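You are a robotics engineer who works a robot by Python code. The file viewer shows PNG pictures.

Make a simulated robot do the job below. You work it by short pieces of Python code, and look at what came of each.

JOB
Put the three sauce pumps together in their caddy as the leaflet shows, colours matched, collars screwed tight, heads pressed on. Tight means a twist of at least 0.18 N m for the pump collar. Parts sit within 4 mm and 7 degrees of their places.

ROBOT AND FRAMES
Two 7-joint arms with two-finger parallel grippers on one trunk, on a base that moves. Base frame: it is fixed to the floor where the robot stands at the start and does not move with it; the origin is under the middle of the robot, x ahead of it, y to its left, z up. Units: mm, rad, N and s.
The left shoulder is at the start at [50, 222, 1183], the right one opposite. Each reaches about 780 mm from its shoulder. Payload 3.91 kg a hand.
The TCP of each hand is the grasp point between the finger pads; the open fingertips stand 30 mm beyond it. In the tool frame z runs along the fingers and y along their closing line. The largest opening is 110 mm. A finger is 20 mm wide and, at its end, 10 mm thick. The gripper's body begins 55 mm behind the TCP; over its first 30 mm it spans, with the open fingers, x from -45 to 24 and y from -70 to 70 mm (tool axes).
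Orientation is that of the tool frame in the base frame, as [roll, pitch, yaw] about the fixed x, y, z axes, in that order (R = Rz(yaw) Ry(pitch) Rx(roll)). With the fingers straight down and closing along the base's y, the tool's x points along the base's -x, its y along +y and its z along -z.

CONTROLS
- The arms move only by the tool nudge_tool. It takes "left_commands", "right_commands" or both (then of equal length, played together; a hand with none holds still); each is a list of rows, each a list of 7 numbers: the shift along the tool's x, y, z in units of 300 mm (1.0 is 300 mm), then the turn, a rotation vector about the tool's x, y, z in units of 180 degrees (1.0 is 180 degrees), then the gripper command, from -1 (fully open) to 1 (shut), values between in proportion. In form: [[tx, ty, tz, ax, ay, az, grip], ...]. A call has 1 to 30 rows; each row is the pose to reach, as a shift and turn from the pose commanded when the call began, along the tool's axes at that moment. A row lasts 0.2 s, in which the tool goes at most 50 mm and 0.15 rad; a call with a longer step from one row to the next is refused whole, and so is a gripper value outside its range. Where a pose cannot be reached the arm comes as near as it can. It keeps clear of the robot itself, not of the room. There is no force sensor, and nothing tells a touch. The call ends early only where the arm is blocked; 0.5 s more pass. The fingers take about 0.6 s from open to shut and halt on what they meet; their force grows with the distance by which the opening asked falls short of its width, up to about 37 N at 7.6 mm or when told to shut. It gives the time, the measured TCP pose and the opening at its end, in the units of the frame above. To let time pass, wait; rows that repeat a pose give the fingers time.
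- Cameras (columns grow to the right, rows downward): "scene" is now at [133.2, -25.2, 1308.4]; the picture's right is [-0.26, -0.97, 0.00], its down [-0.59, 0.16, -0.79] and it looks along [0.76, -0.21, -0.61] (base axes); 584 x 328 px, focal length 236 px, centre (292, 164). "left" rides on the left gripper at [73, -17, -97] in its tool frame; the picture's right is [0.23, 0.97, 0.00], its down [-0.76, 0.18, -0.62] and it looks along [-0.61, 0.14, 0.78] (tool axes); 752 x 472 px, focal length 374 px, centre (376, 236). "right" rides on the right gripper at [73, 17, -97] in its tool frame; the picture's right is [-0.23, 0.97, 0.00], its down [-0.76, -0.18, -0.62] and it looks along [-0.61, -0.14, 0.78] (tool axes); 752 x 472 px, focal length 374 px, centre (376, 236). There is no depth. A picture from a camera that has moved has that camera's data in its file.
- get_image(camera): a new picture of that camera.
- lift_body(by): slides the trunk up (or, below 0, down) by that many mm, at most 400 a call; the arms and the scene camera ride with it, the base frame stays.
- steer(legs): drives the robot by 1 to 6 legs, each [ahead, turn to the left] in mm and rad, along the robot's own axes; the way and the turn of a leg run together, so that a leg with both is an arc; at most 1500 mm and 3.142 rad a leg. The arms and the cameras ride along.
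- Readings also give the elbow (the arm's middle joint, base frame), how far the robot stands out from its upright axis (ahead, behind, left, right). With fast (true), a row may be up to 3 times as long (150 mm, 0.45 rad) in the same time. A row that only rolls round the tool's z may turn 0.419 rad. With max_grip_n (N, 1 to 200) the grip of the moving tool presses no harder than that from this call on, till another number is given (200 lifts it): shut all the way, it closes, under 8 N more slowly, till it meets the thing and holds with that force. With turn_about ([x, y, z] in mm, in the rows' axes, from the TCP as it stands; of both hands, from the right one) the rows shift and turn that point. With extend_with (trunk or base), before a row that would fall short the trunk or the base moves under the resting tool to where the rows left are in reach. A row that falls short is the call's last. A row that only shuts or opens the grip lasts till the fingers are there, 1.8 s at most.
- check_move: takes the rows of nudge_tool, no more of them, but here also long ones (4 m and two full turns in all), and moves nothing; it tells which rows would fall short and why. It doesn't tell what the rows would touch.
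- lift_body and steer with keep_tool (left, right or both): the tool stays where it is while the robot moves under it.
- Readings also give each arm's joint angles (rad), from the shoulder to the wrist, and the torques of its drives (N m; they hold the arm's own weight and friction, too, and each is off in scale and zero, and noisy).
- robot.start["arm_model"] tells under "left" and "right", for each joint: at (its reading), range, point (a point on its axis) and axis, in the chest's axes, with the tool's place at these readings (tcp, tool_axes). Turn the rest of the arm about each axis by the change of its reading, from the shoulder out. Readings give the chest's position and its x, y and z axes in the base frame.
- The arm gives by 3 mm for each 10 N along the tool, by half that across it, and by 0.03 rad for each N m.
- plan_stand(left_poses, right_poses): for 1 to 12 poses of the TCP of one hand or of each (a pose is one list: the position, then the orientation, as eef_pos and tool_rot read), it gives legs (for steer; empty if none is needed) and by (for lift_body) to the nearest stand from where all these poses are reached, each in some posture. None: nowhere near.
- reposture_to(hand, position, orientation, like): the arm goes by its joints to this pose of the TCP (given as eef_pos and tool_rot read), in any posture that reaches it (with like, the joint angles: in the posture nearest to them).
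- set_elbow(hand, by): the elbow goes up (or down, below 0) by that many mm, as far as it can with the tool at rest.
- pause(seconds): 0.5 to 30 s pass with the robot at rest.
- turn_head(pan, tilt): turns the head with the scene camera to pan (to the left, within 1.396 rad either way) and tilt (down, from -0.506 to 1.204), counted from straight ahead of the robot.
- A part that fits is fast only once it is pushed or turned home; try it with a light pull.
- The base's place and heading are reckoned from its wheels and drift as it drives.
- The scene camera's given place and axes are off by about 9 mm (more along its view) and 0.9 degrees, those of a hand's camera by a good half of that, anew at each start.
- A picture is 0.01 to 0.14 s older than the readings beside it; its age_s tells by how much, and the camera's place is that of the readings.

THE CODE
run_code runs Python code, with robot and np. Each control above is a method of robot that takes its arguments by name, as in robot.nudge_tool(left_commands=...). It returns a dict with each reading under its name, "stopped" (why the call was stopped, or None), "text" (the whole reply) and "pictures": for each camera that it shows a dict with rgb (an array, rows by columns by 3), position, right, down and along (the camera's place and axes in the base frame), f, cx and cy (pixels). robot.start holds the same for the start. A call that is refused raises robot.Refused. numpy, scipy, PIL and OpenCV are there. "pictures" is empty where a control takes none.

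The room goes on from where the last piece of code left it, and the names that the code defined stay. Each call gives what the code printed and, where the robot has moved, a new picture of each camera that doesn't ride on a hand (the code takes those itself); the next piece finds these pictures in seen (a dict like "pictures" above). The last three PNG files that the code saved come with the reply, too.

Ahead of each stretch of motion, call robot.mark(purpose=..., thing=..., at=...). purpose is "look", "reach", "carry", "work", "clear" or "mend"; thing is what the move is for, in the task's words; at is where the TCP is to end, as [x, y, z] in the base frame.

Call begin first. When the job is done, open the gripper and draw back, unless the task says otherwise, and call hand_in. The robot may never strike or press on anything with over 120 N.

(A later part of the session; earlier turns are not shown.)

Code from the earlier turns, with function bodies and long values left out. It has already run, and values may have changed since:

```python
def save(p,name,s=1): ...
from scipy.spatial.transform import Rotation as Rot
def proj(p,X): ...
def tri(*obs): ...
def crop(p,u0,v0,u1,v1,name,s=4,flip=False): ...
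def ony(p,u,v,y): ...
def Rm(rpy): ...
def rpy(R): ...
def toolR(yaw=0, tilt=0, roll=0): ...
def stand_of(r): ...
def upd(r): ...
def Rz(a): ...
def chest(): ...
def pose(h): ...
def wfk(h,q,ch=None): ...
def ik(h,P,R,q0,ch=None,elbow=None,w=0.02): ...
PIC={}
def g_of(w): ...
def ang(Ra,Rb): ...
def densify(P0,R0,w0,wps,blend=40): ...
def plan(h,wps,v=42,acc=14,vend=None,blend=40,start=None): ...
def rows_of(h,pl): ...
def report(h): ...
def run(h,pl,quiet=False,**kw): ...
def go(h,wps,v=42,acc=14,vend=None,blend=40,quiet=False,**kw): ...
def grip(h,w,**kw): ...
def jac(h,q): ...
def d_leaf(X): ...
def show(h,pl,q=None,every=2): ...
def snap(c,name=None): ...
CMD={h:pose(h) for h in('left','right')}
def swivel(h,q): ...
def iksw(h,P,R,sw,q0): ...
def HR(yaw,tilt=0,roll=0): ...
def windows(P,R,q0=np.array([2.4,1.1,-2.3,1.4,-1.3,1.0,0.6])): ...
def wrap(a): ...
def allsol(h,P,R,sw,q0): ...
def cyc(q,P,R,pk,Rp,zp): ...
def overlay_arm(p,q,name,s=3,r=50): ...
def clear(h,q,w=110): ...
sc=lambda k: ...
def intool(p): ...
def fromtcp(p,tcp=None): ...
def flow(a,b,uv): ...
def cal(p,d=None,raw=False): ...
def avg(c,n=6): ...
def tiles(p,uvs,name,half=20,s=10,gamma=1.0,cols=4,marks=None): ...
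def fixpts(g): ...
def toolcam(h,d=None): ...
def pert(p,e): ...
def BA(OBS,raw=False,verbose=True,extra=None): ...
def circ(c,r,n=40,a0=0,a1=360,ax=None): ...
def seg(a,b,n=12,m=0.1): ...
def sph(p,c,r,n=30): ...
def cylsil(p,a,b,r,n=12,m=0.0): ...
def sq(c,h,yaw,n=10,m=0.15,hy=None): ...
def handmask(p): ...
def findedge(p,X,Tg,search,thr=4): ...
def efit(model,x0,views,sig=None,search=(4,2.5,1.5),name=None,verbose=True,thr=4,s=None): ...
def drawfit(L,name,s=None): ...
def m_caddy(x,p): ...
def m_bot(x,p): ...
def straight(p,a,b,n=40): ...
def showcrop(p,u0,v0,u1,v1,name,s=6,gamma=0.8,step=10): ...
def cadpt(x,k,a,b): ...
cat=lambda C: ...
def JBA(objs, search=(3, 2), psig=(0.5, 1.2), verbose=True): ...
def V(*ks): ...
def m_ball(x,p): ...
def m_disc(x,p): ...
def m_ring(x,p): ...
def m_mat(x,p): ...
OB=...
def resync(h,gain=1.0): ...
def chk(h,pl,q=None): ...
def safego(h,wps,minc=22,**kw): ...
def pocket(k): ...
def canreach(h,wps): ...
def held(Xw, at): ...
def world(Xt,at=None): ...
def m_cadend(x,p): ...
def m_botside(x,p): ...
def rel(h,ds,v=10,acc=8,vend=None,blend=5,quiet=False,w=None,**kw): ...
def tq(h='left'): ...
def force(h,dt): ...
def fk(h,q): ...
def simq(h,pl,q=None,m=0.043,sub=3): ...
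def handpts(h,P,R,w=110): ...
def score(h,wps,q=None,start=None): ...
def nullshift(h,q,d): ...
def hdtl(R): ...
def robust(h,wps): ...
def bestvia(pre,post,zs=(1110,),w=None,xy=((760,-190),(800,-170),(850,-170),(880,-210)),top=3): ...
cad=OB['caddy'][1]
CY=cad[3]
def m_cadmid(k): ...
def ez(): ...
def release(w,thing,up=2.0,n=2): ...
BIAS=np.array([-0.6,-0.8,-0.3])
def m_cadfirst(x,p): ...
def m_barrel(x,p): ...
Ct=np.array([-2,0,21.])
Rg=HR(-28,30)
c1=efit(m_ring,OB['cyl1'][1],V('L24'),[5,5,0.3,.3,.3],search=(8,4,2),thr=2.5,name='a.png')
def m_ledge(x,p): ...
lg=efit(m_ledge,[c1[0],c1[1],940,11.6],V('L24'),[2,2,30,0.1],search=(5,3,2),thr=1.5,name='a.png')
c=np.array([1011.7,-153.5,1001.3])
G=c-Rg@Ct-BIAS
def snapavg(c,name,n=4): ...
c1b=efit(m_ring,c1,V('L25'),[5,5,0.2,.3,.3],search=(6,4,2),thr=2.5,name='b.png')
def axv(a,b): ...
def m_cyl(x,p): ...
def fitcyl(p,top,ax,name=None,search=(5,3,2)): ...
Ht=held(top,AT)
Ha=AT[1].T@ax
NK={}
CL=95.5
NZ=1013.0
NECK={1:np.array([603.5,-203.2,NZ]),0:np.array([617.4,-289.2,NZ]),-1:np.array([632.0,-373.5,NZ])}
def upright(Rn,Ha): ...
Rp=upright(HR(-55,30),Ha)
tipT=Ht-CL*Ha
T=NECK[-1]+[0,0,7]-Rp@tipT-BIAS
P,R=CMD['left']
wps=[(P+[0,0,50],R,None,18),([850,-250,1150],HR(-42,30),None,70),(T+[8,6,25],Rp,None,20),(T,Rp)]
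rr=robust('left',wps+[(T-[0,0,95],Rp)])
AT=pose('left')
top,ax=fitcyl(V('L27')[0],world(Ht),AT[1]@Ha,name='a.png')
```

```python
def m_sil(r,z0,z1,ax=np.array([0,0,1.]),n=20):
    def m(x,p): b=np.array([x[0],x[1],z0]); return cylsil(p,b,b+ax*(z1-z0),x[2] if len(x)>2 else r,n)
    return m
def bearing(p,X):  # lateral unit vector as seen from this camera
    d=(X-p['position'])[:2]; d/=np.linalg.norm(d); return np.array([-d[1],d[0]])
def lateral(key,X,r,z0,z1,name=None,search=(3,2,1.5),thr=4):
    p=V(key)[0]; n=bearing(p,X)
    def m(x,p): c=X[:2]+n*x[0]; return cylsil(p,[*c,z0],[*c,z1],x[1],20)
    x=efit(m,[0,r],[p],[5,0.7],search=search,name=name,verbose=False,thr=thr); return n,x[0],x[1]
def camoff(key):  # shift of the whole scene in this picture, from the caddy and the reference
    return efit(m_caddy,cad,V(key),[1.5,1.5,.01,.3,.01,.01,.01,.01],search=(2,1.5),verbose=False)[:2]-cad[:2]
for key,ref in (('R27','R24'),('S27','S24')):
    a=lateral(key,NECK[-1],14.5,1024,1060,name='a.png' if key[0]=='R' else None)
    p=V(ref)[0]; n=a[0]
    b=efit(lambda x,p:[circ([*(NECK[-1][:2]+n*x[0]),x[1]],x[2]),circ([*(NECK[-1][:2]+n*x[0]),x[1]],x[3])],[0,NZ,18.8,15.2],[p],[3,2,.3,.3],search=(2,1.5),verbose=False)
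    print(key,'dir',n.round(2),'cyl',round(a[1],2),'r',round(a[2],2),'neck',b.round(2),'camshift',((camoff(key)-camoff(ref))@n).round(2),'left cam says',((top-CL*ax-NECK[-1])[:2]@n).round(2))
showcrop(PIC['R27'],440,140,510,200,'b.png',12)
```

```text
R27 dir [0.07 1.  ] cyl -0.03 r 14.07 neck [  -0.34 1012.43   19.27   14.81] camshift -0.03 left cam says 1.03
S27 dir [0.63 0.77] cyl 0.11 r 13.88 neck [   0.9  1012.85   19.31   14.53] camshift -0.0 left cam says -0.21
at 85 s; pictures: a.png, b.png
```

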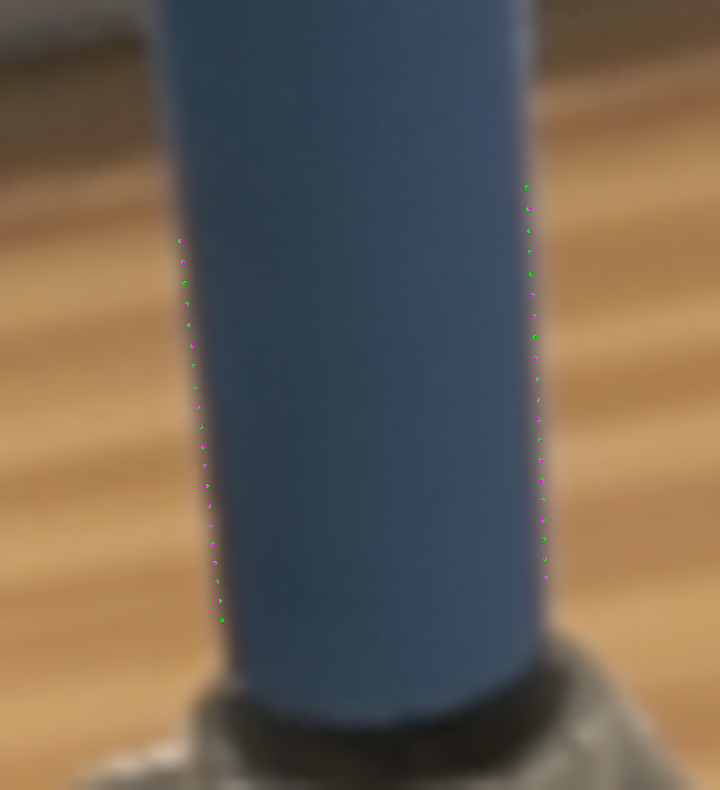

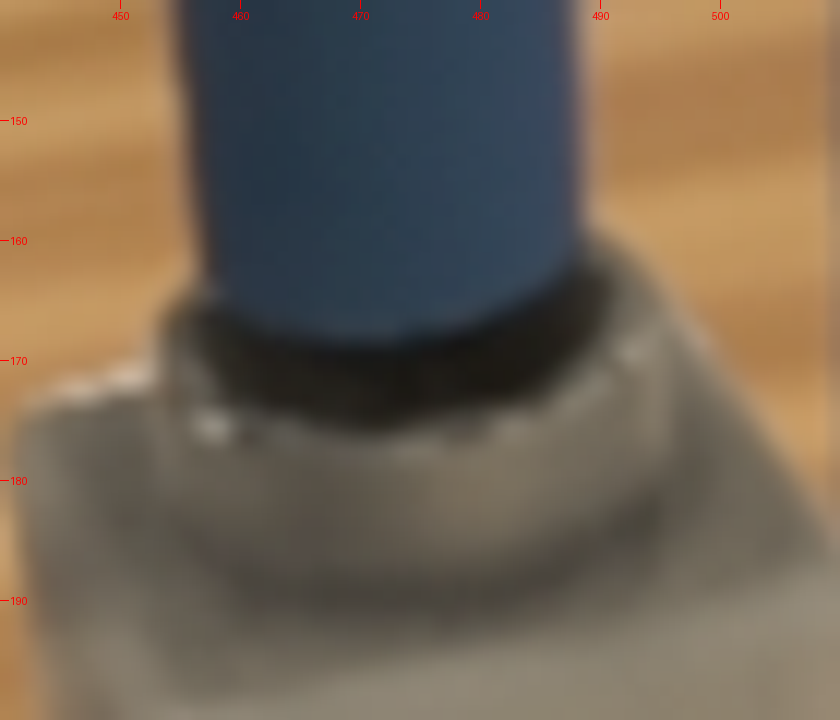

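```python
tipT=held(top-CL*ax,AT); Ht=held(top,AT); Ha=AT[1].T@ax
AIM=NECK[-1]+[0,0.45,0]
rel('left',[[0.2,0.2,-4.5]],v=3,acc=3); print('tip off',world(tipT)-AIM)
```

```text
left t 86.0 at [ 626.  -365.2 1129.5] err [-1.2 -0.9  0.7] rot [ 2.7 -0.3  3.1] w 36.1 elbow [645.3, -29.1, 1399.2] q [-0.801, 2.45, 0.757, 1.911, -1.616, 0.93, 1.234] stopped None
tip off [-0.435 -0.004  3.258]
at 86 s; pictures: scene
```

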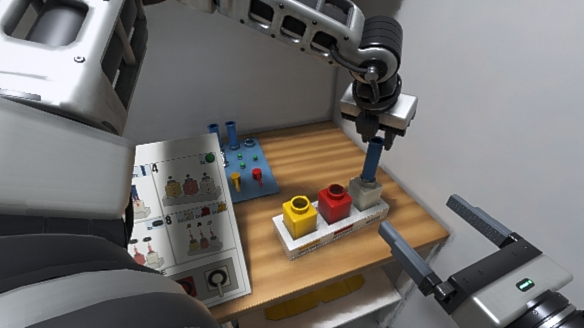

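```python
rel('left',[[0,0,-7]],v=2.5,acc=2.5,vend=2); print('tip off',world(tipT)-AIM)
snapavg('left','L28');snapavg('right','R28')
AT2=pose('left'); top2,ax2=fitcyl(V('L28')[0],world(Ht),AT2[1]@Ha); print('tip',top2-CL*ax2-AIM,'slip',held(top2,AT2)-Ht,(AT2[1].T@ax2-Ha)*1000)
showcrop(PIC['R28'],440,140,510,200,'b.png',12)
```

```text
left t 87.2 at [ 626.1 -365.7 1121.1] err [-1.1 -1.4 -0.7] rot [ 2.7 -0.3  3.1] w 36.1 elbow [646.4, -30.5, 1391.3] q [-0.817, 2.454, 0.747, 1.915, -1.637, 0.915, 1.251] stopped None
tip off [-0.335 -0.504 -5.142]
fit [ 631.68 -373.83 1103.33    0.11   -2.99] sd [0.04 0.03 0.15 1.04 0.94] n [92] med px 0.07
tip [-0.334 -0.498 -5.171] slip [-0.017  0.001  0.024] [0.019 0.069 0.012]
at 87 s; pictures: scene, b.png
```

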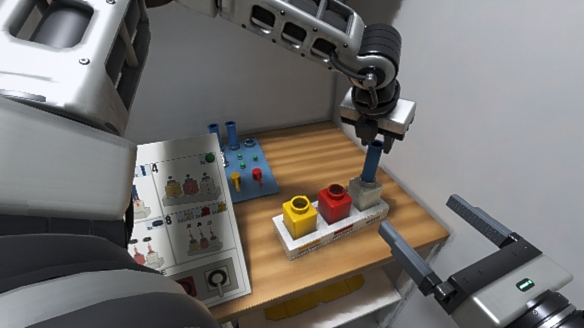

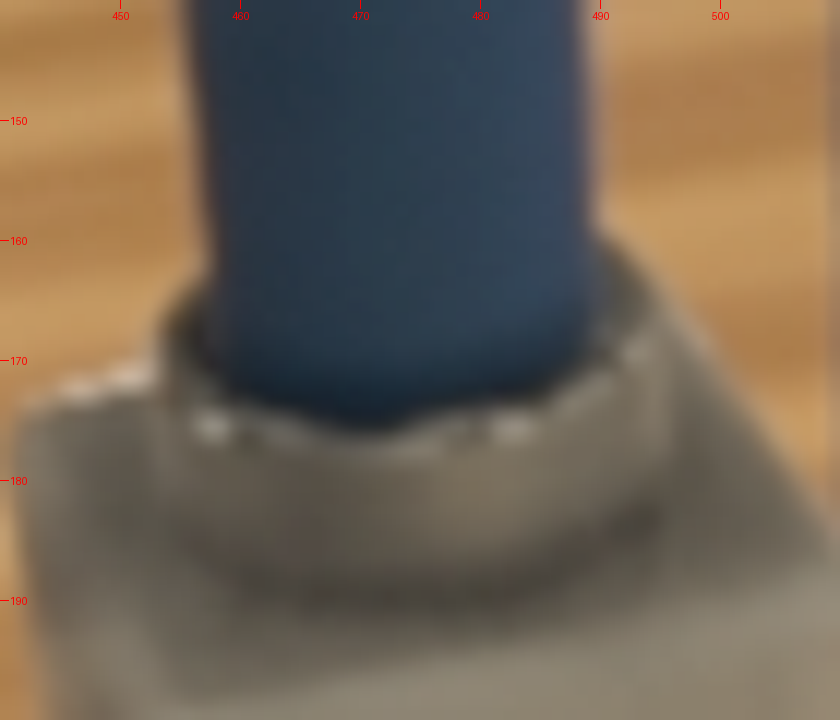

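```python
def lowz(at=None):
    P,R=at or pose('left'); return min((P+R@[x,y,30])[2] for x in(-9.5,9.5) for y in(-18,18))
dz=NZ+1.0-lowz(CMD['left'])-BIAS[2]
rel('left',[[0.2,0.2,dz]],v=16,acc=6,vend=3); print('tip off',world(tipT)-AIM,'finger',lowz())
snapavg('left','L29'); AT2=pose('left'); top2,ax2=fitcyl(V('L29')[0],world(Ht),AT2[1]@Ha); print('slip',held(top2,AT2)-Ht,(AT2[1].T@ax2-Ha)*1000)
assert ez()<2.5
release(48,'pump cylinder',up=0,n=2)
save(snapavg('left','L30'),'left.png',2);snapavg('right','R30')
x=efit(m_cyl,[*AIM[:2],NZ+2,0,0],V('L30'),[3,3,3,30,30],search=(5,3,2),thr=1.5,name='a.png')
showcrop(PIC['R30'],420,100,530,220,'b.png',8)
```

```text
left t 89.3 at [ 627.2 -365.7 1045.1] err [-0.2 -1.6 -0. ] rot [ 2.7 -0.3  3.1] w 36.1 elbow [653.0, -61.4, 1365.9] q [-0.972, 2.494, 0.675, 1.922, -1.874, 0.798, 1.45] stopped None
tip off [  0.765  -0.504 -81.142] finger 1014.3093326026037
fit [ 632.81 -373.83 1027.43   -0.85   -2.69] sd [0.04 0.04 0.17 1.06 1.02] n [91] med px 0.14
slip [ 0.05  -0.031 -0.059] [-0.673  0.678 -0.386]
fit [ 632.87 -373.75 1016.09   -1.52    1.64] sd [0.04 0.04 0.2  1.04 1.01] n [104] med px 0.15
at 90 s; pictures: scene, left.png, a.png, b.png
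```

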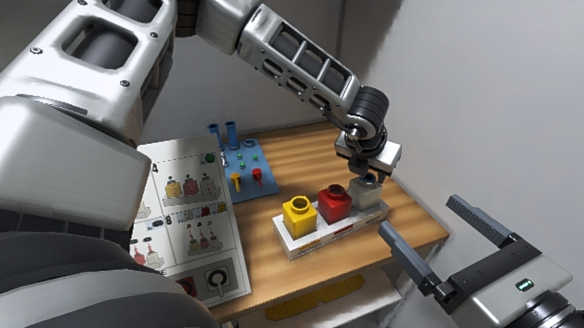

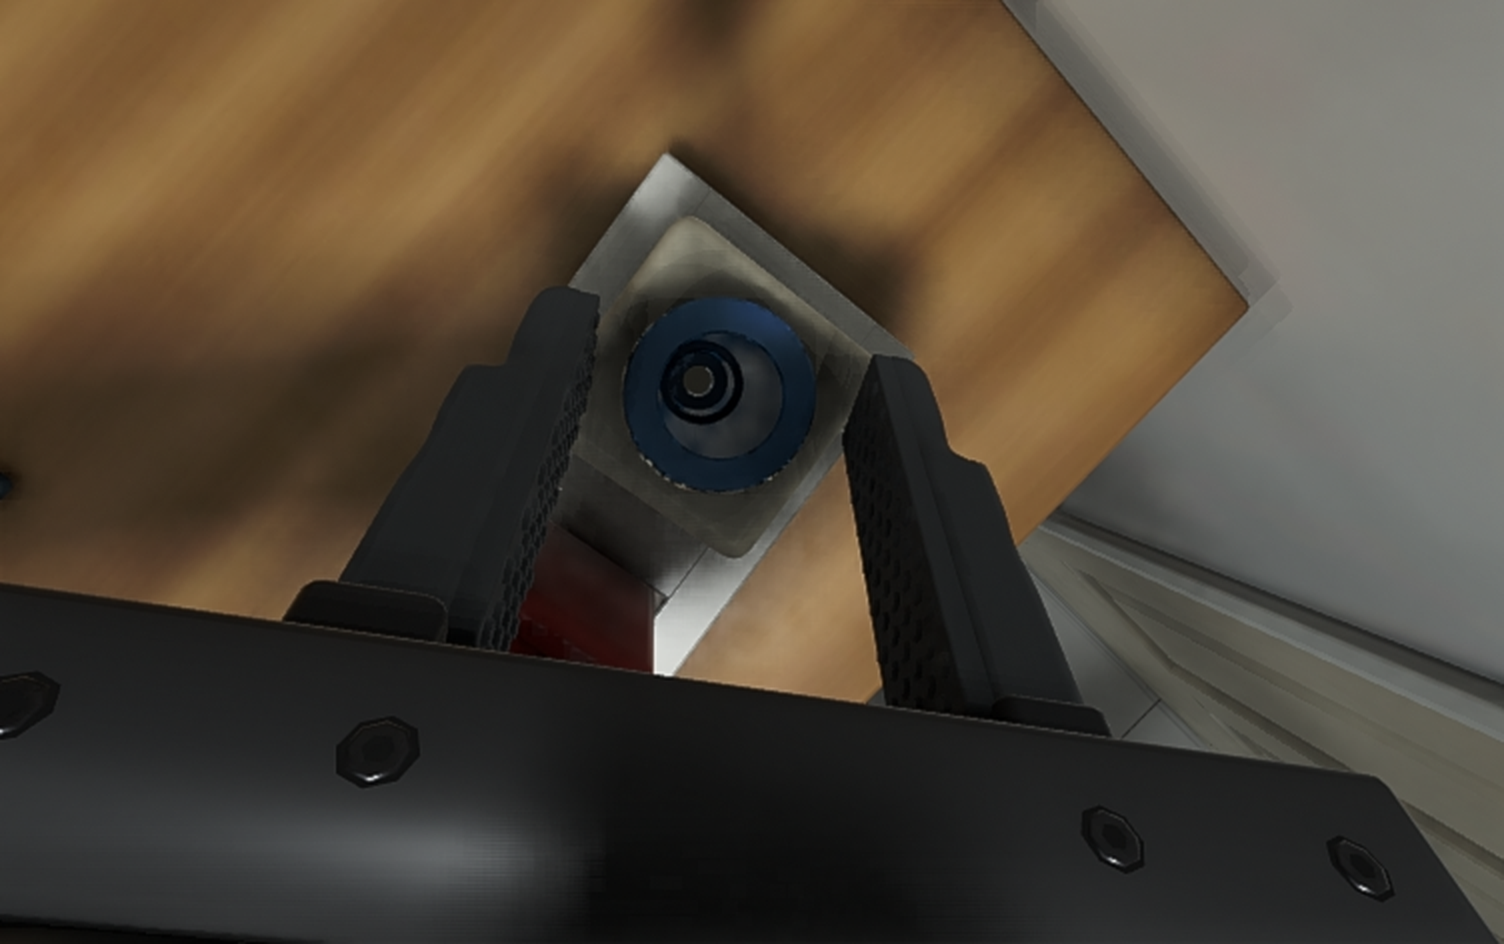

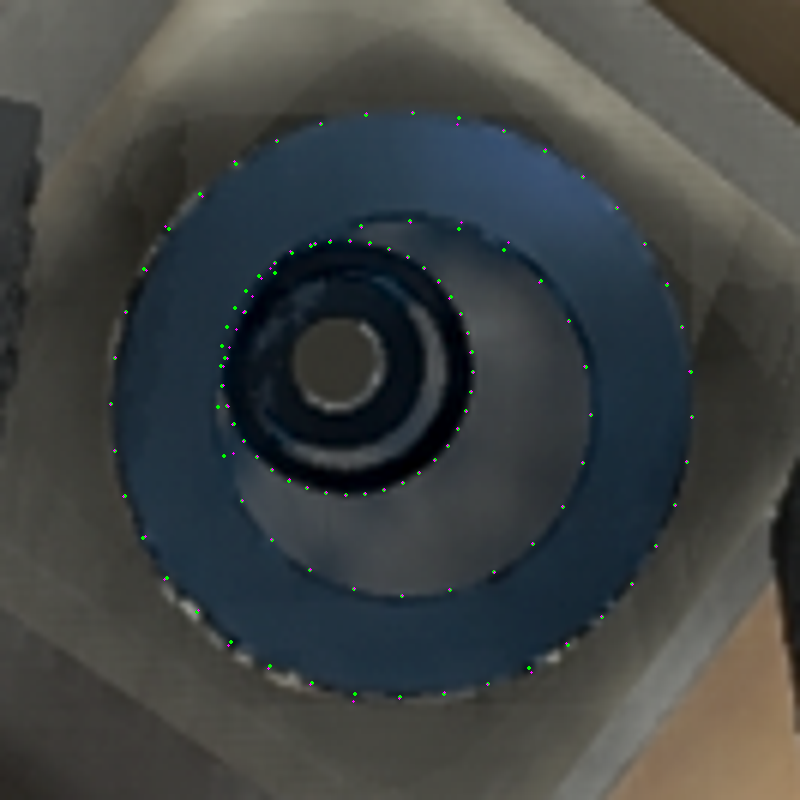

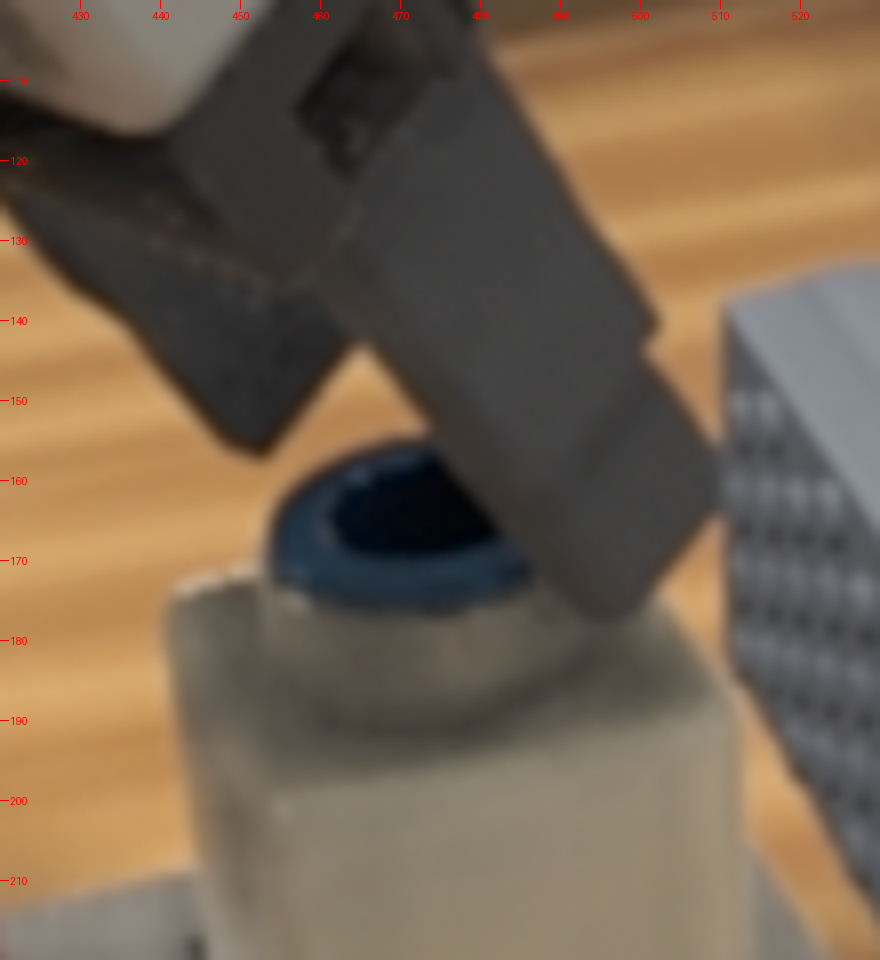

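```python
CYL={-1:x[:3].copy()}
Ct=np.array([-2,0,23.]); NP=[30]
def sn(c,n=4):
    NP[0]+=1; k=c[0].upper()+str(NP[0]); snapavg(c,k,n); return k
def checked(wps,tail=(),minc=30,**kw):
    rr=robust('left',list(wps)+list(tail)); print(rr); assert rr[0]>minc and rr[1]>25 and rr[2]<1.5 and canreach('left',list(wps)+list(tail))
    return safego('left',wps,**kw)
def pickcyl(n,hd,tl,thing):
    global Ht,Ha,tipT
    P,R=CMD['left']; c=OB[n][1][:3]-[0,0,1]; Rg=HR(hd,tl); G=c-Rg@Ct-BIAS
    robot.mark(purpose='reach',thing=thing,at=G.tolist())
    checked([(P+[5,5,45],R,46),([820,-205,1100],HR(-35,tl),45,70),(G+[-35,0,70],Rg,45),(G+[-8,4,28],Rg,45)],[(G,Rg)])
    k=sn('left'); kr=sn('right');ks=sn('scene')
    c1=efit(m_ring,[*OB[n][1][:2],1002.3,18.25,11.7],V(k),[5,5,0.2,.3,.3],search=(8,4,2),thr=2)
    assert np.hypot(*(c1[:2]-c[:2]))<3
    c=np.array([c1[0]+0.4,c1[1],1001.3]); G=c-Rg@Ct-BIAS
    safego('left',[(G+[-1,0.5,12],Rg,45),(G,Rg,45)],v=14,acc=10,blend=6)
    k=sn('left'); top,ax=fitcyl(V(k)[0],c+[0.6,0,1],[0,0,1]); h=held(top-[0,0,1],pose('left')); print('in hand',h)
    assert abs(h[1])<2.5 and h[2]<25.5 and abs(h[0]+2)<4
    grip('left',0,max_grip_n=30); k=sn('left'); AT=pose('left')
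    top,ax=fitcyl(V(k)[0],top,[0,0,1]); Ht=held(top,AT); Ha=AT[1].T@ax; tipT=Ht-CL*Ha; print(Ht,Ha); save(PIC[k],'left.png',2)
    return kr,ks
def carrycyl(k,hd,tl,thing,refs):
    global Ht,Ha,tipT,AIM
    Rp=upright(HR(hd,tl),Ha); T=NECK[k]+[0,0,7]-Rp@tipT-BIAS; P,R=CMD['left']
    robot.mark(purpose='carry',thing=thing,at=(T-[0,0,92]).tolist())
    checked([(P+[0,0,50],R,None,18),([840,-200,1145],HR((hd-28)/2,tl),None,70),(T+[12,0,25],Rp,None,20),(T,Rp)],[(T-[0,0,95],Rp)],v=38,acc=11)
    kl,kr,ks=sn('left'),sn('right'),sn('scene'); AT=pose('left'); top,ax=fitcyl(V(kl)[0],world(Ht),AT[1]@Ha)
    tipT=held(top-CL*ax,AT); Ht=held(top,AT); Ha=AT[1].T@ax; off=(top-CL*ax-NECK[k]); print('tip off by left cam',off)
    A=[];B=[]
    for key,ref in zip((kr,ks),refs):
        a=lateral(key,NECK[k],14.3,1024,1060,name='a.png' if key[0]=='R' else 'b.png'); n=a[0]
        b=efit(lambda x,p:[circ([*(NECK[k][:2]+n*x[0]),x[1]],x[2]),circ([*(NECK[k][:2]+n*x[0]),x[1]],x[3])],[0,NZ,18.8,15.2],V(ref),[3,2,.3,.3],search=(2,1.5),verbose=False)
        sh=(camoff(key)-camoff(ref))@n; print(key,'dir',n.round(2),'cyl-neck',round(a[1]-b[0]-sh,2),'r',round(a[2],2),'camshift',round(sh,2),'left cam says',(off[:2]@n).round(2))
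        A.append(n);B.append(a[1]-b[0]-sh)
    o=np.linalg.lstsq(np.vstack([np.array(A)/[[0.3],[0.5]],np.eye(2)/0.6]),np.r_[np.array(B)/[0.3,0.5],off[:2]/0.6],rcond=None)[0]
    AIM=NECK[k]+np.r_[off[:2]-o,0]; print('offset',o,'AIM',AIM); save(PIC[kr],'right.png',2)
refs=pickcyl('cyl2',-28,25,'pump cylinder for the ketchup bottle')
carrycyl(0,-35,25,'pump cylinder for the ketchup bottle',refs)
```

```text
(60, 119, 0.0, 17, 0.16, array([-1.09 ,  1.934,  0.551,  0.927, -1.133,  0.807,  0.128]))
every row is in reach
rows 16 clear arm/hand [ 70 119] ik err 0.0 q end [-0.92  1.89  0.51  1.01 -1.25  0.88  0.19] elbow [ 690.  100. 1289.]
left t 93.7 at [ 995.2  -91.  1050.2] err [-1.4 -0.8 -0.8] rot [-0.6 -0.4 -3.5] w 46.0 elbow [689.3, 97.6, 1291.5] q [-0.909, 1.897, 0.48, 1.007, -1.223, 0.878, 0.176] stopped None
   clear now (73, 245) chest z 1239.8
fit [1009.36  -99.72 1002.3    18.26   11.69] sd [0.05 0.04 0.2  0.04 0.06] n [49] med px 0.14
rows 4 clear arm/hand [ 66 249] ik err 0.0 q end [-1.08  1.94  0.53  0.92 -1.11  0.8   0.12] elbow [ 693.   79. 1280.]
left t 94.8 at [1002.9  -95.1 1022.1] err [-0.5  0.1 -1.2] rot [-0.6 -0.4 -3.5] w 46.0 elbow [690.9, 79.1, 1286.1] q [-1.058, 1.958, 0.468, 0.929, -1.072, 0.782, 0.113] stopped None
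   clear now (70, 261) chest z 1241.2
fit [1010.45  -98.04 1001.69    1.44    1.62] sd [0.04 0.03 0.15 1.15 0.99] n [92] med px 0.13
in hand [-1.775 -0.985 22.797]
left t 95.6 at [1002.8  -95.  1022.2] err [-0.6  0.2 -1.1] rot [-0.6 -0.4 -3.5] w 36.1 elbow [690.9, 79.1, 1286.1] q [-1.058, 1.958, 0.468, 0.93, -1.072, 0.782, 0.113] stopped None
fit [1010.04  -98.9  1001.59   -2.41   -5.79] sd [0.04 0.04 0.16 1.16 1.06] n [81] med px 0.1
[-1.273  0.012 22.149] [ 0.424  0.007 -0.906]
(67, 94, 0.0, 18, 0.19, array([-0.78 ,  2.523,  0.484,  2.166, -1.826,  0.867,  1.885]))
every row is in reach
rows 18 clear arm/hand [72 94] ik err 0.0 q end [-0.52  2.48  0.54  2.14 -1.48  0.99  1.59] elbow [ 620.    9. 1442.]
left t 99.6 at [ 610.4 -283.6 1135.1] err [-0.9 -0.  -1.3] rot [-2.9 -2.1 -1.8] w 36.1 elbow [645.2, 12.1, 1411.3] q [-0.642, 2.363, 0.705, 2.143, -1.567, 1.14, 1.607] stopped None
   clear now (156, 130) chest z 1240.8
fit [ 617.13 -288.53 1114.56   -0.78    3.1 ] sd [0.05 0.04 0.17 1.17 1.07] n [89] med px 0.19
tip off by left cam [-0.196  0.374  6.06 ]
R37 dir [-0.21  0.98] cyl-neck -0.42 r 13.92 camshift 0.94 left cam says 0.41
S38 dir [0.51 0.86] cyl-neck 0.42 r 13.93 camshift 0.04 left cam says 0.22
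offset [ 0.282 -0.116] AIM [ 616.922 -288.71  1013.   ]
at 100 s; pictures: scene, a.png, b.png, right.png
```

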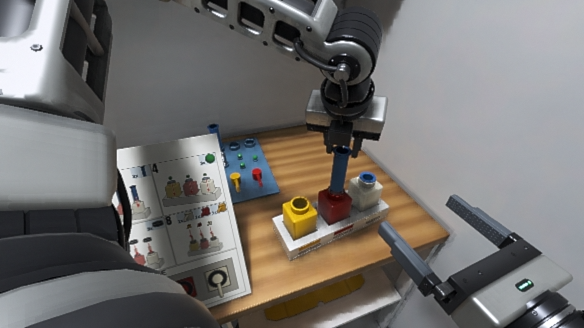

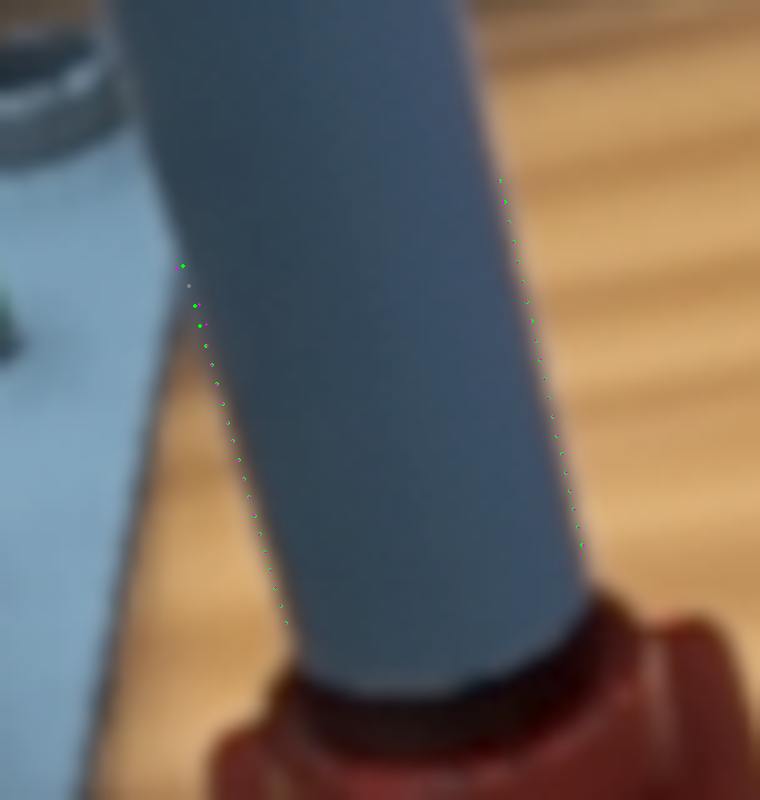

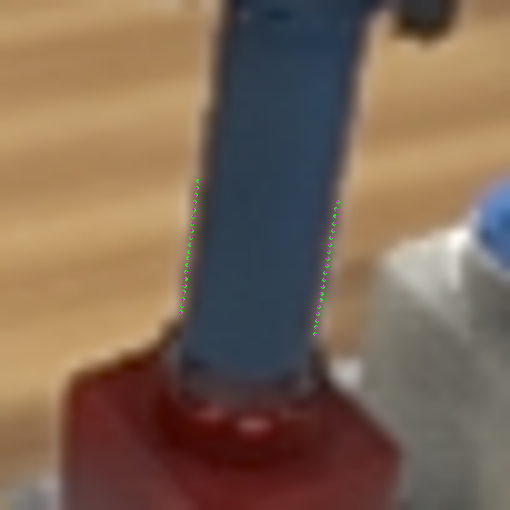

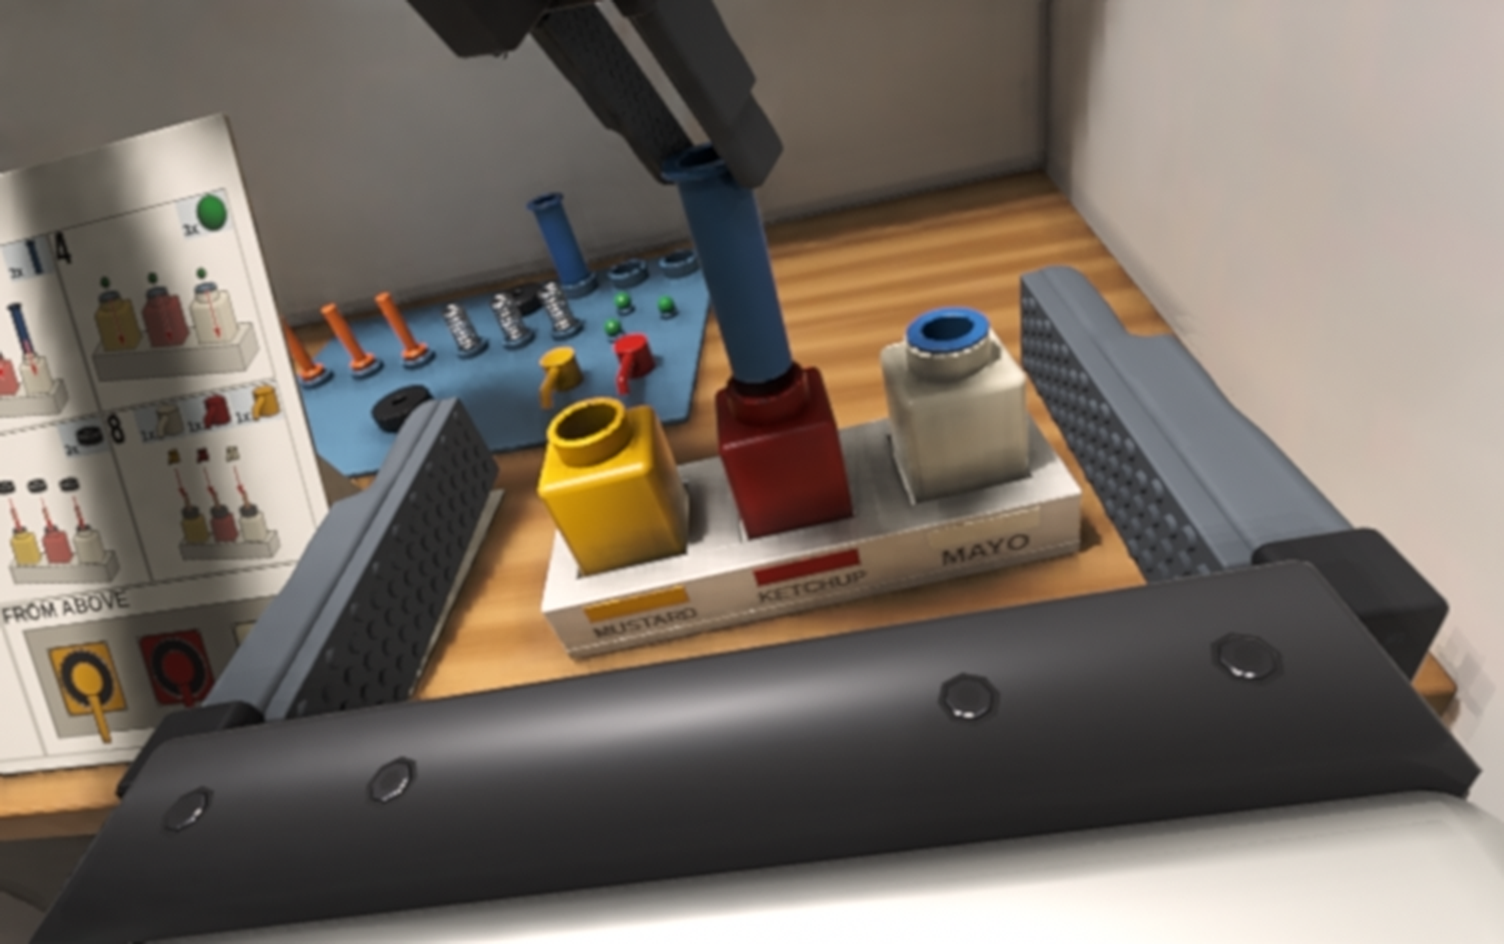

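```python
DESC=np.array([-0.7,-1.0,0])   # usual settling error on a slow descent
def aimstep(z,v=3,gain=0.6,**kw):
    """descend so that the held tip ends z above AIM; sideways halfway between 'error stays' and 'error goes to its usual value'"""
    P,R=CMD['left']; e=pose('left')[0]-P; off=world(tipT)-AIM
    d=-(off+gain*(DESC-e)); d[2]=z-(off[2]-e[2]); rel('left',[[d[0],d[1],min(0,d[2]*0.35)],d],v=v,acc=v,vend=2,blend=1,**kw); print('   tip off',world(tipT)-AIM)
def seatcyl(k):
    aimstep(2.2,quiet=True); off=world(tipT)-AIM
    assert np.hypot(*off[:2])<1.3
    aimstep(-4,v=2.5,gain=0)
    kl=sn('left'); AT2=pose('left'); top2,ax2=fitcyl(V(kl)[0],world(Ht),AT2[1]@Ha); sl=held(top2,AT2)-Ht; sa=(AT2[1].T@ax2-Ha)*1000; print('slip',sl,sa)
    assert ez()<1.8 and np.abs(sl).max()<0.7 and np.abs(sa).max()<8
    dz=NZ+1.0-lowz(CMD['left'])-BIAS[2]
    rel('left',[[0,0,dz]],v=18,acc=7,vend=3); print('tip off',world(tipT)-AIM,'finger',lowz()); assert ez()<2.5
    release(48,'pump cylinder',up=0,n=2)
    kl=sn('left'); save(PIC[kl],'left.png',2)
    x=efit(m_cyl,[*AIM[:2],NZ+3,0,0],V(kl),[3,3,3,30,30],search=(5,3,2),thr=1.5); CYL[k]=x[:3].copy()
seatcyl(0)
```

```text
tip off [-0.118  0.284  1.36 ]
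left t 101.4 at [ 610.5 -284.3 1122.9] err [-0.5 -1.1 -2.1] rot [-2.9 -2.1 -1.8] w 36.1 elbow [645.6, 8.1, 1407.2] q [-0.663, 2.367, 0.691, 2.154, -1.6, 1.119, 1.635] stopped None
   tip off [ 0.382 -0.816 -6.14 ]
fit [ 617.22 -289.25 1102.4    -1.35    2.53] sd [0.05 0.04 0.17 1.15 1.12] n [88] med px 0.21
slip [ 0.019  0.022 -0.032] [-0.127  0.793 -0.054]
left t 103.3 at [ 610.6 -284.7 1044.8] err [-0.4 -1.5 -0.8] rot [-2.9 -2.1 -1.8] w 36.1 elbow [656.6, -24.7, 1379.9] q [-0.855, 2.417, 0.609, 2.169, -1.859, 0.993, 1.841] stopped None
tip off [  0.482  -1.216 -84.24 ] finger 1013.4763571141644
fit [ 617.43 -289.84 1016.42   -1.37   -0.04] sd [0.05 0.04 0.23 1.12 1.1 ] n [98] med px 0.22
at 104 s; pictures: scene, left.png
```

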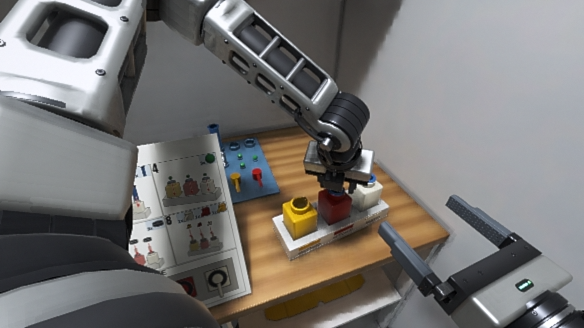

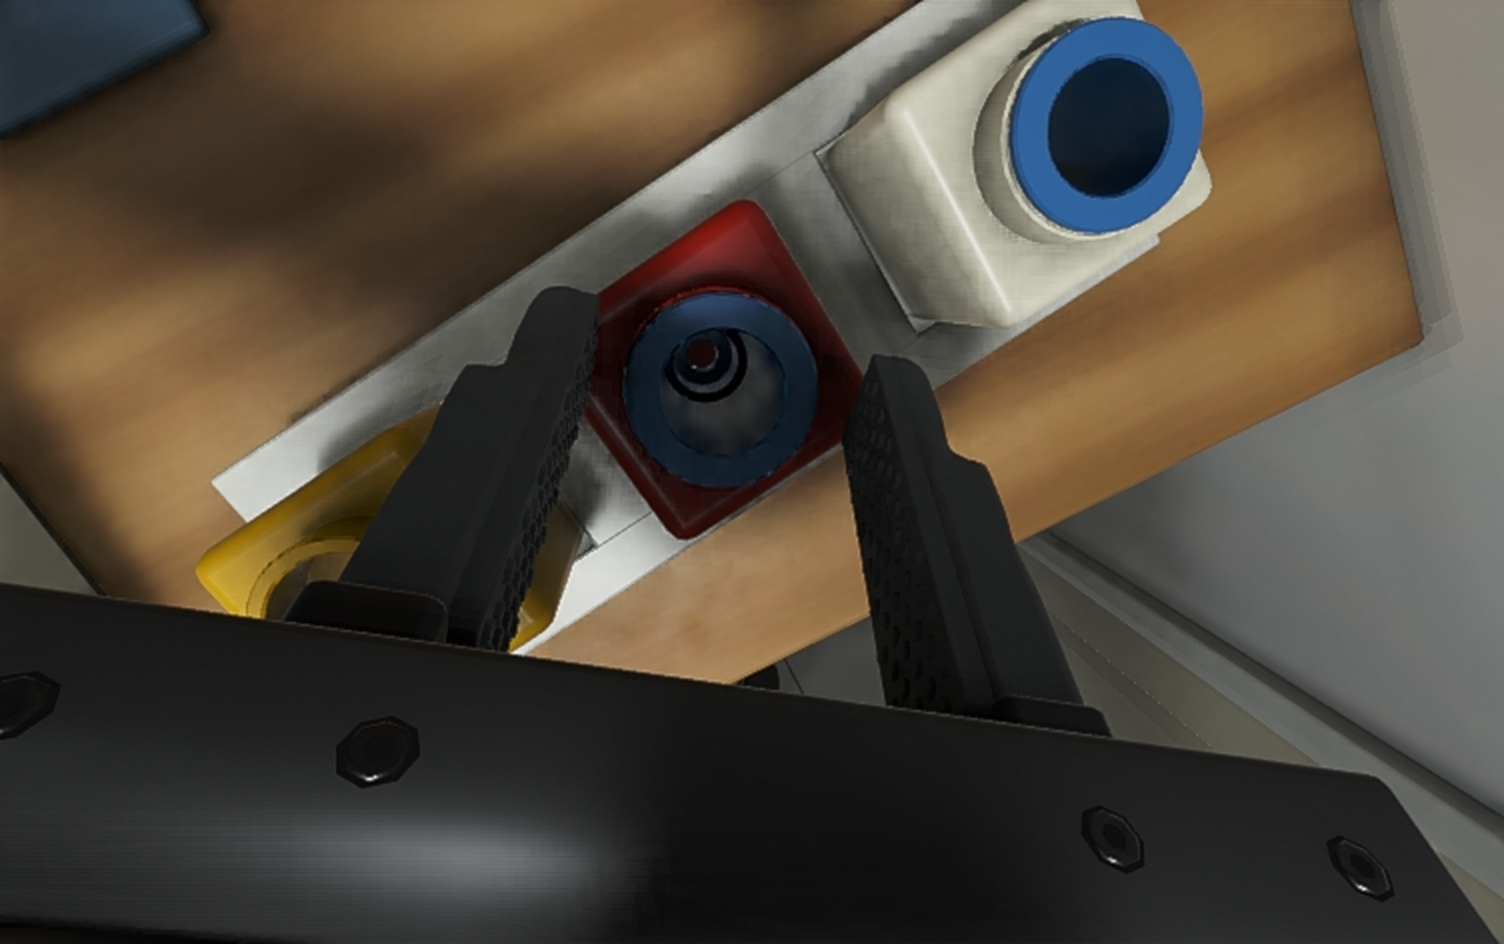

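```python
refs=pickcyl('cyl3',-12,20,'pump cylinder for the mustard bottle')
carrycyl(1,-15,20,'pump cylinder for the mustard bottle',refs)
```

```text
(56, 80, 0.0, 17, 0.18, array([-0.997,  1.9  ,  0.453,  0.91 , -1.193,  0.925,  0.374]))
every row is in reach
rows 16 clear arm/hand [65 81] ik err 0.0 q end [-0.81  1.85  0.41  0.99 -1.32  1.01  0.42] elbow [ 685.  113. 1290.]
left t 107.8 at [ 993.5  -39.1 1051.7] err [-1.4 -0.6  0.1] rot [-0.9 -1.8 -1.8] w 45.9 elbow [684.5, 111.8, 1290.7] q [-0.798, 1.861, 0.38, 0.998, -1.3, 1.004, 0.426] stopped None
   clear now (74, 254) chest z 1240.4
fit [1007.56  -44.46 1002.31   18.35   11.71] sd [0.05 0.04 0.2  0.04 0.06] n [49] med px 0.12
rows 4 clear arm/hand [ 69 258] ik err 0.1 q end [-0.99  1.91  0.43  0.91 -1.18  0.92  0.37] elbow [ 690.   93. 1284.]
left t 108.8 at [1000.5  -42.3 1023.8] err [-2.2  0.1 -0.1] rot [-0.9 -1.8 -1.8] w 45.9 elbow [690.2, 95.1, 1285.7] q [-0.972, 1.902, 0.419, 0.927, -1.187, 0.916, 0.382] stopped None
   clear now (69, 268) chest z 1240.4
fit [1007.31  -44.86 1002.96   -1.07    0.68] sd [0.05 0.03 0.15 1.1  1.22] n [90] med px 0.12
in hand [-0.747  1.064 22.983]
left t 109.6 at [1000.5  -42.6 1024.1] err [-2.2 -0.2  0.2] rot [-0.9 -1.8 -1.8] w 35.0 elbow [690.2, 95.1, 1285.7] q [-0.97, 1.902, 0.417, 0.927, -1.189, 0.915, 0.382] stopped None
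fit [1007.58  -44.21 1003.32    0.77    8.29] sd [0.05 0.04 0.16 1.05 1.25] n [79] med px 0.11
[-0.327  0.08  22.004] [ 0.343 -0.008 -0.939]
(66, 51, 0.0, 19, 0.16, array([-0.67 ,  2.383,  0.426,  2.365, -1.744,  1.039,  2.158]))
every row is in reach
rows 19 clear arm/hand [71 54] ik err 0.0 q end [-0.38  2.32  0.51  2.33 -1.39  1.22  1.89] elbow [ 630.   62. 1429.]
left t 113.9 at [ 594.7 -201.9 1137.3] err [-2.4 -1.3  0.7] rot [-2.8  2.8  2.4] w 35.0 elbow [635.6, 62.0, 1420.7] q [-0.415, 2.297, 0.555, 2.328, -1.41, 1.253, 1.904] stopped None
   clear now (120, 84) chest z 1241.4
fit [ 601.74 -203.7  1116.77    4.93    2.27] sd [0.05 0.04 0.16 1.05 1.26] n [86] med px 0.13
tip off by left cam [-2.227 -0.72   8.275]
R47 dir [-0.47  0.88] cyl-neck 0.44 r 14.1 camshift 0.37 left cam says 0.41
S48 dir [0.33 0.94] cyl-neck -0.83 r 14.07 camshift -0.03 left cam says -1.41
offset [-1.996 -0.499] AIM [ 603.269 -203.421 1013.   ]
at 114 s; pictures: scene, a.png, b.png, right.png
```

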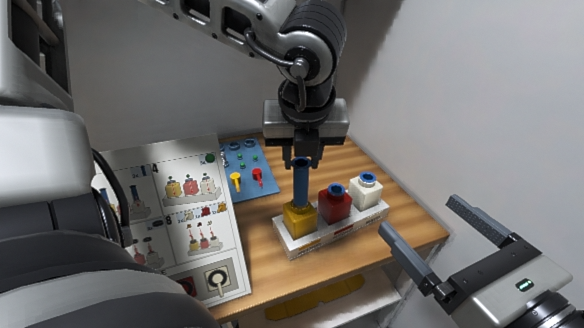

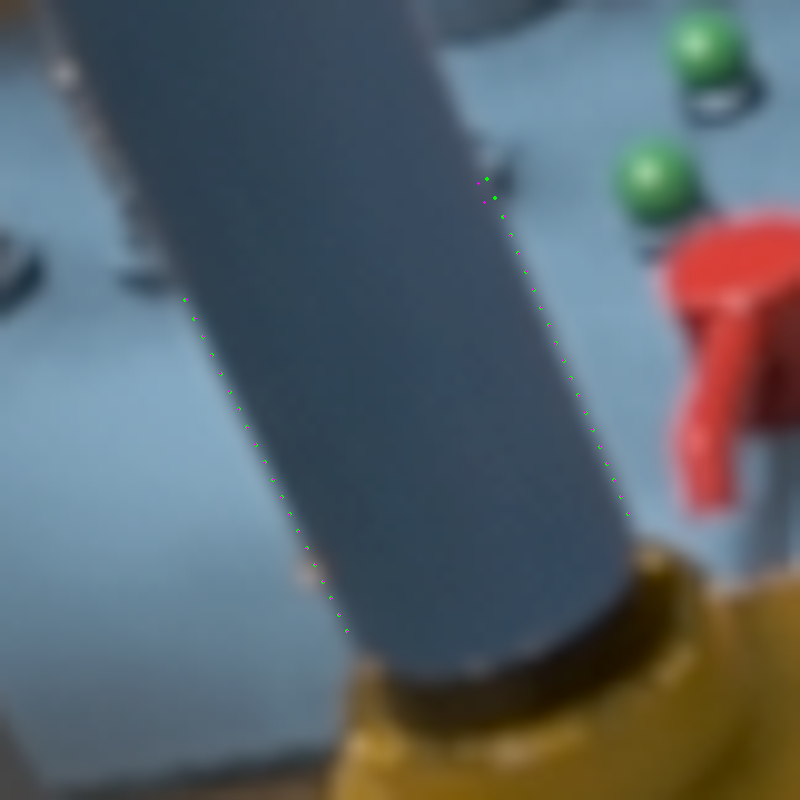

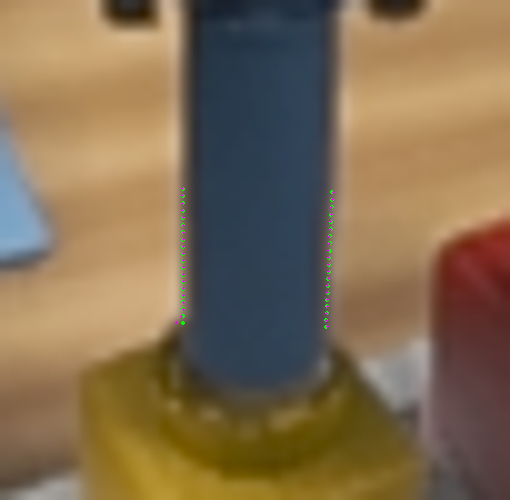

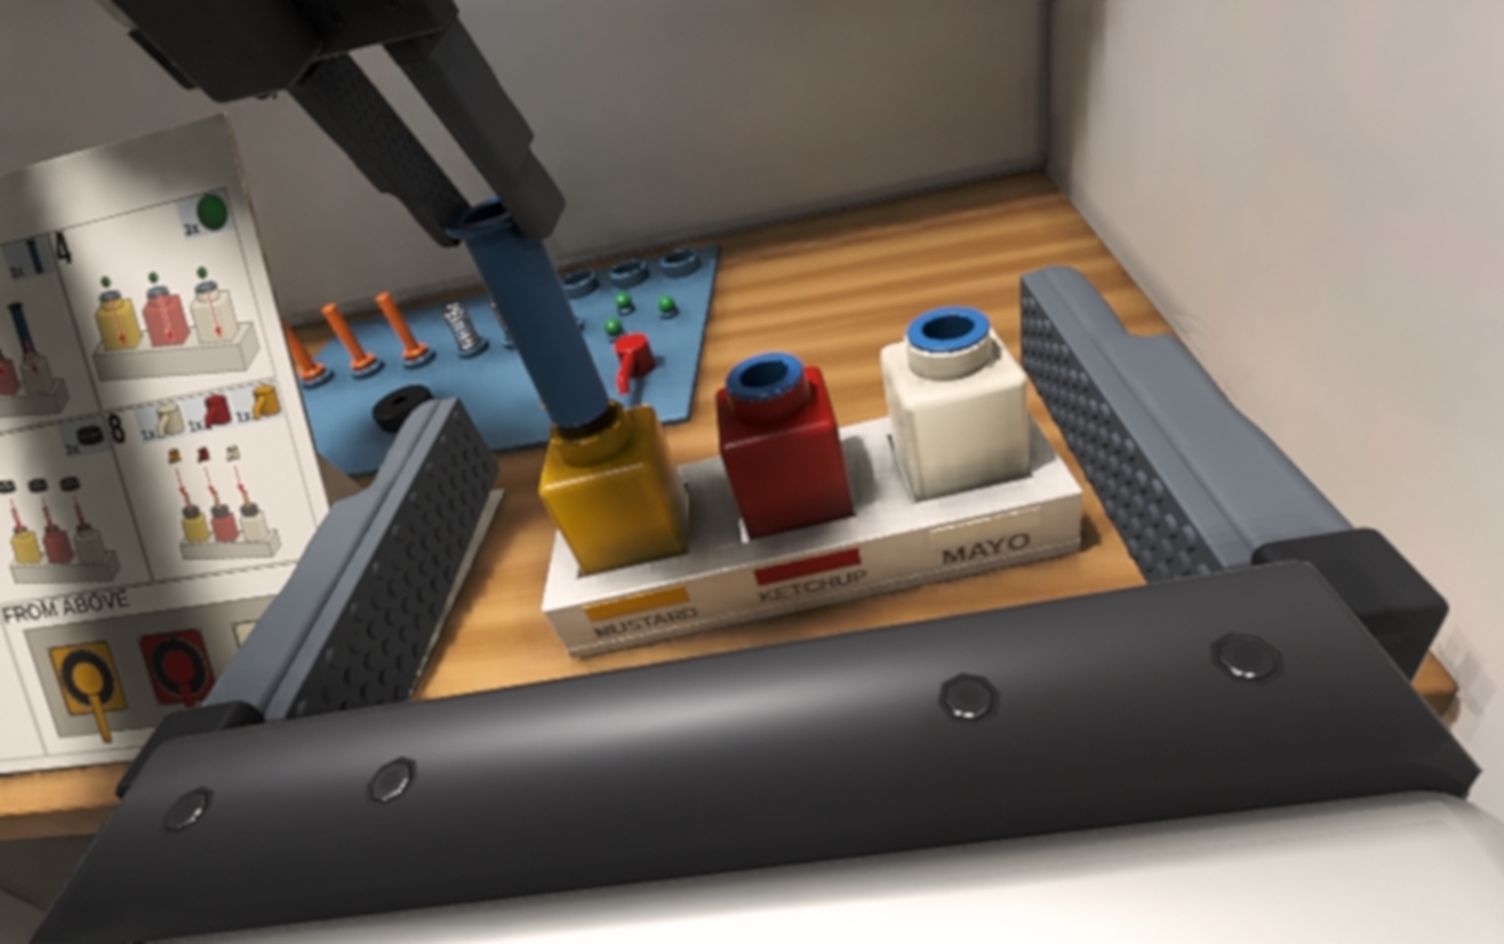

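```python
def aimstep(z,v=3,gain=0.6,dead=0.0,**kw):
    P,R=CMD['left']; e=pose('left')[0]-P; off=world(tipT)-AIM
    d=-(off+gain*(DESC-e)); 
    if dead: n=np.hypot(*d[:2]); d[:2]*=max(0,n-dead)/max(n,1e-6)
    d[2]=z-(off[2]-e[2]); rel('left',[[d[0],d[1],min(0,d[2]*0.35)],d],v=v,acc=v,vend=2,blend=1,**kw); print('   tip off',world(tipT)-AIM)
def seatcyl(k):
    aimstep(2.8,quiet=True,gain=0.75); off=world(tipT)-AIM
    assert np.hypot(*off[:2])<1.3
    aimstep(-3.5,v=2.5,gain=0.3,dead=0.3)
    kl=sn('left'); AT2=pose('left'); top2,ax2=fitcyl(V(kl)[0],world(Ht),AT2[1]@Ha); sl=held(top2,AT2)-Ht; sa=(AT2[1].T@ax2-Ha)*1000; print('slip',sl,sa)
    assert ez()<1.8 and np.abs(sl).max()<0.7 and np.abs(sa).max()<8
    dz=NZ+1.2-lowz(CMD['left'])-BIAS[2]
    rel('left',[[0,0,dz]],v=18,acc=7,vend=3); print('tip off',world(tipT)-AIM,'finger',lowz()); assert ez()<2.5
    release(48,'pump cylinder',up=0,n=2)
    kl=sn('left'); save(PIC[kl],'left.png',2)
    x=efit(m_cyl,[*AIM[:2],NZ+3,0,0],V(kl),[3,3,3,30,30],search=(5,3,2),thr=1.5); CYL[k]=x[:3].copy()
seatcyl(1)
```

```text
tip off [-0.692  0.015  1.575]
left t 116.1 at [ 596.7 -200.4 1125.8] err [-1.2 -0.1  0.3] rot [-2.8  2.8  2.4] w 35.0 elbow [638.9, 56.5, 1422.0] q [-0.442, 2.297, 0.538, 2.335, -1.449, 1.229, 1.925] stopped None
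   tip off [ 0.004  1.001 -3.225]
fit [ 603.75 -202.2  1105.33    4.98    1.95] sd [0.06 0.04 0.17 1.08 1.29] n [86] med px 0.18
slip [ 0.022 -0.007 -0.049] [0.13  0.29  0.045]
left t 118.0 at [ 596.8 -200.7 1046.2] err [-1.1 -0.4  0.1] rot [-2.8  2.8  4.4] w 35.0 elbow [653.4, 12.7, 1393.0] q [-0.688, 2.342, 0.469, 2.363, -1.74, 1.086, 2.142] stopped None
tip off [  0.108   0.715 -82.825] finger 1014.6812118502817
fit [ 603.96 -202.49 1017.15   -1.93    0.54] sd [0.06 0.04 0.23 1.23 1.37] n [86] med px 0.29
at 119 s; pictures: scene, left.png
```

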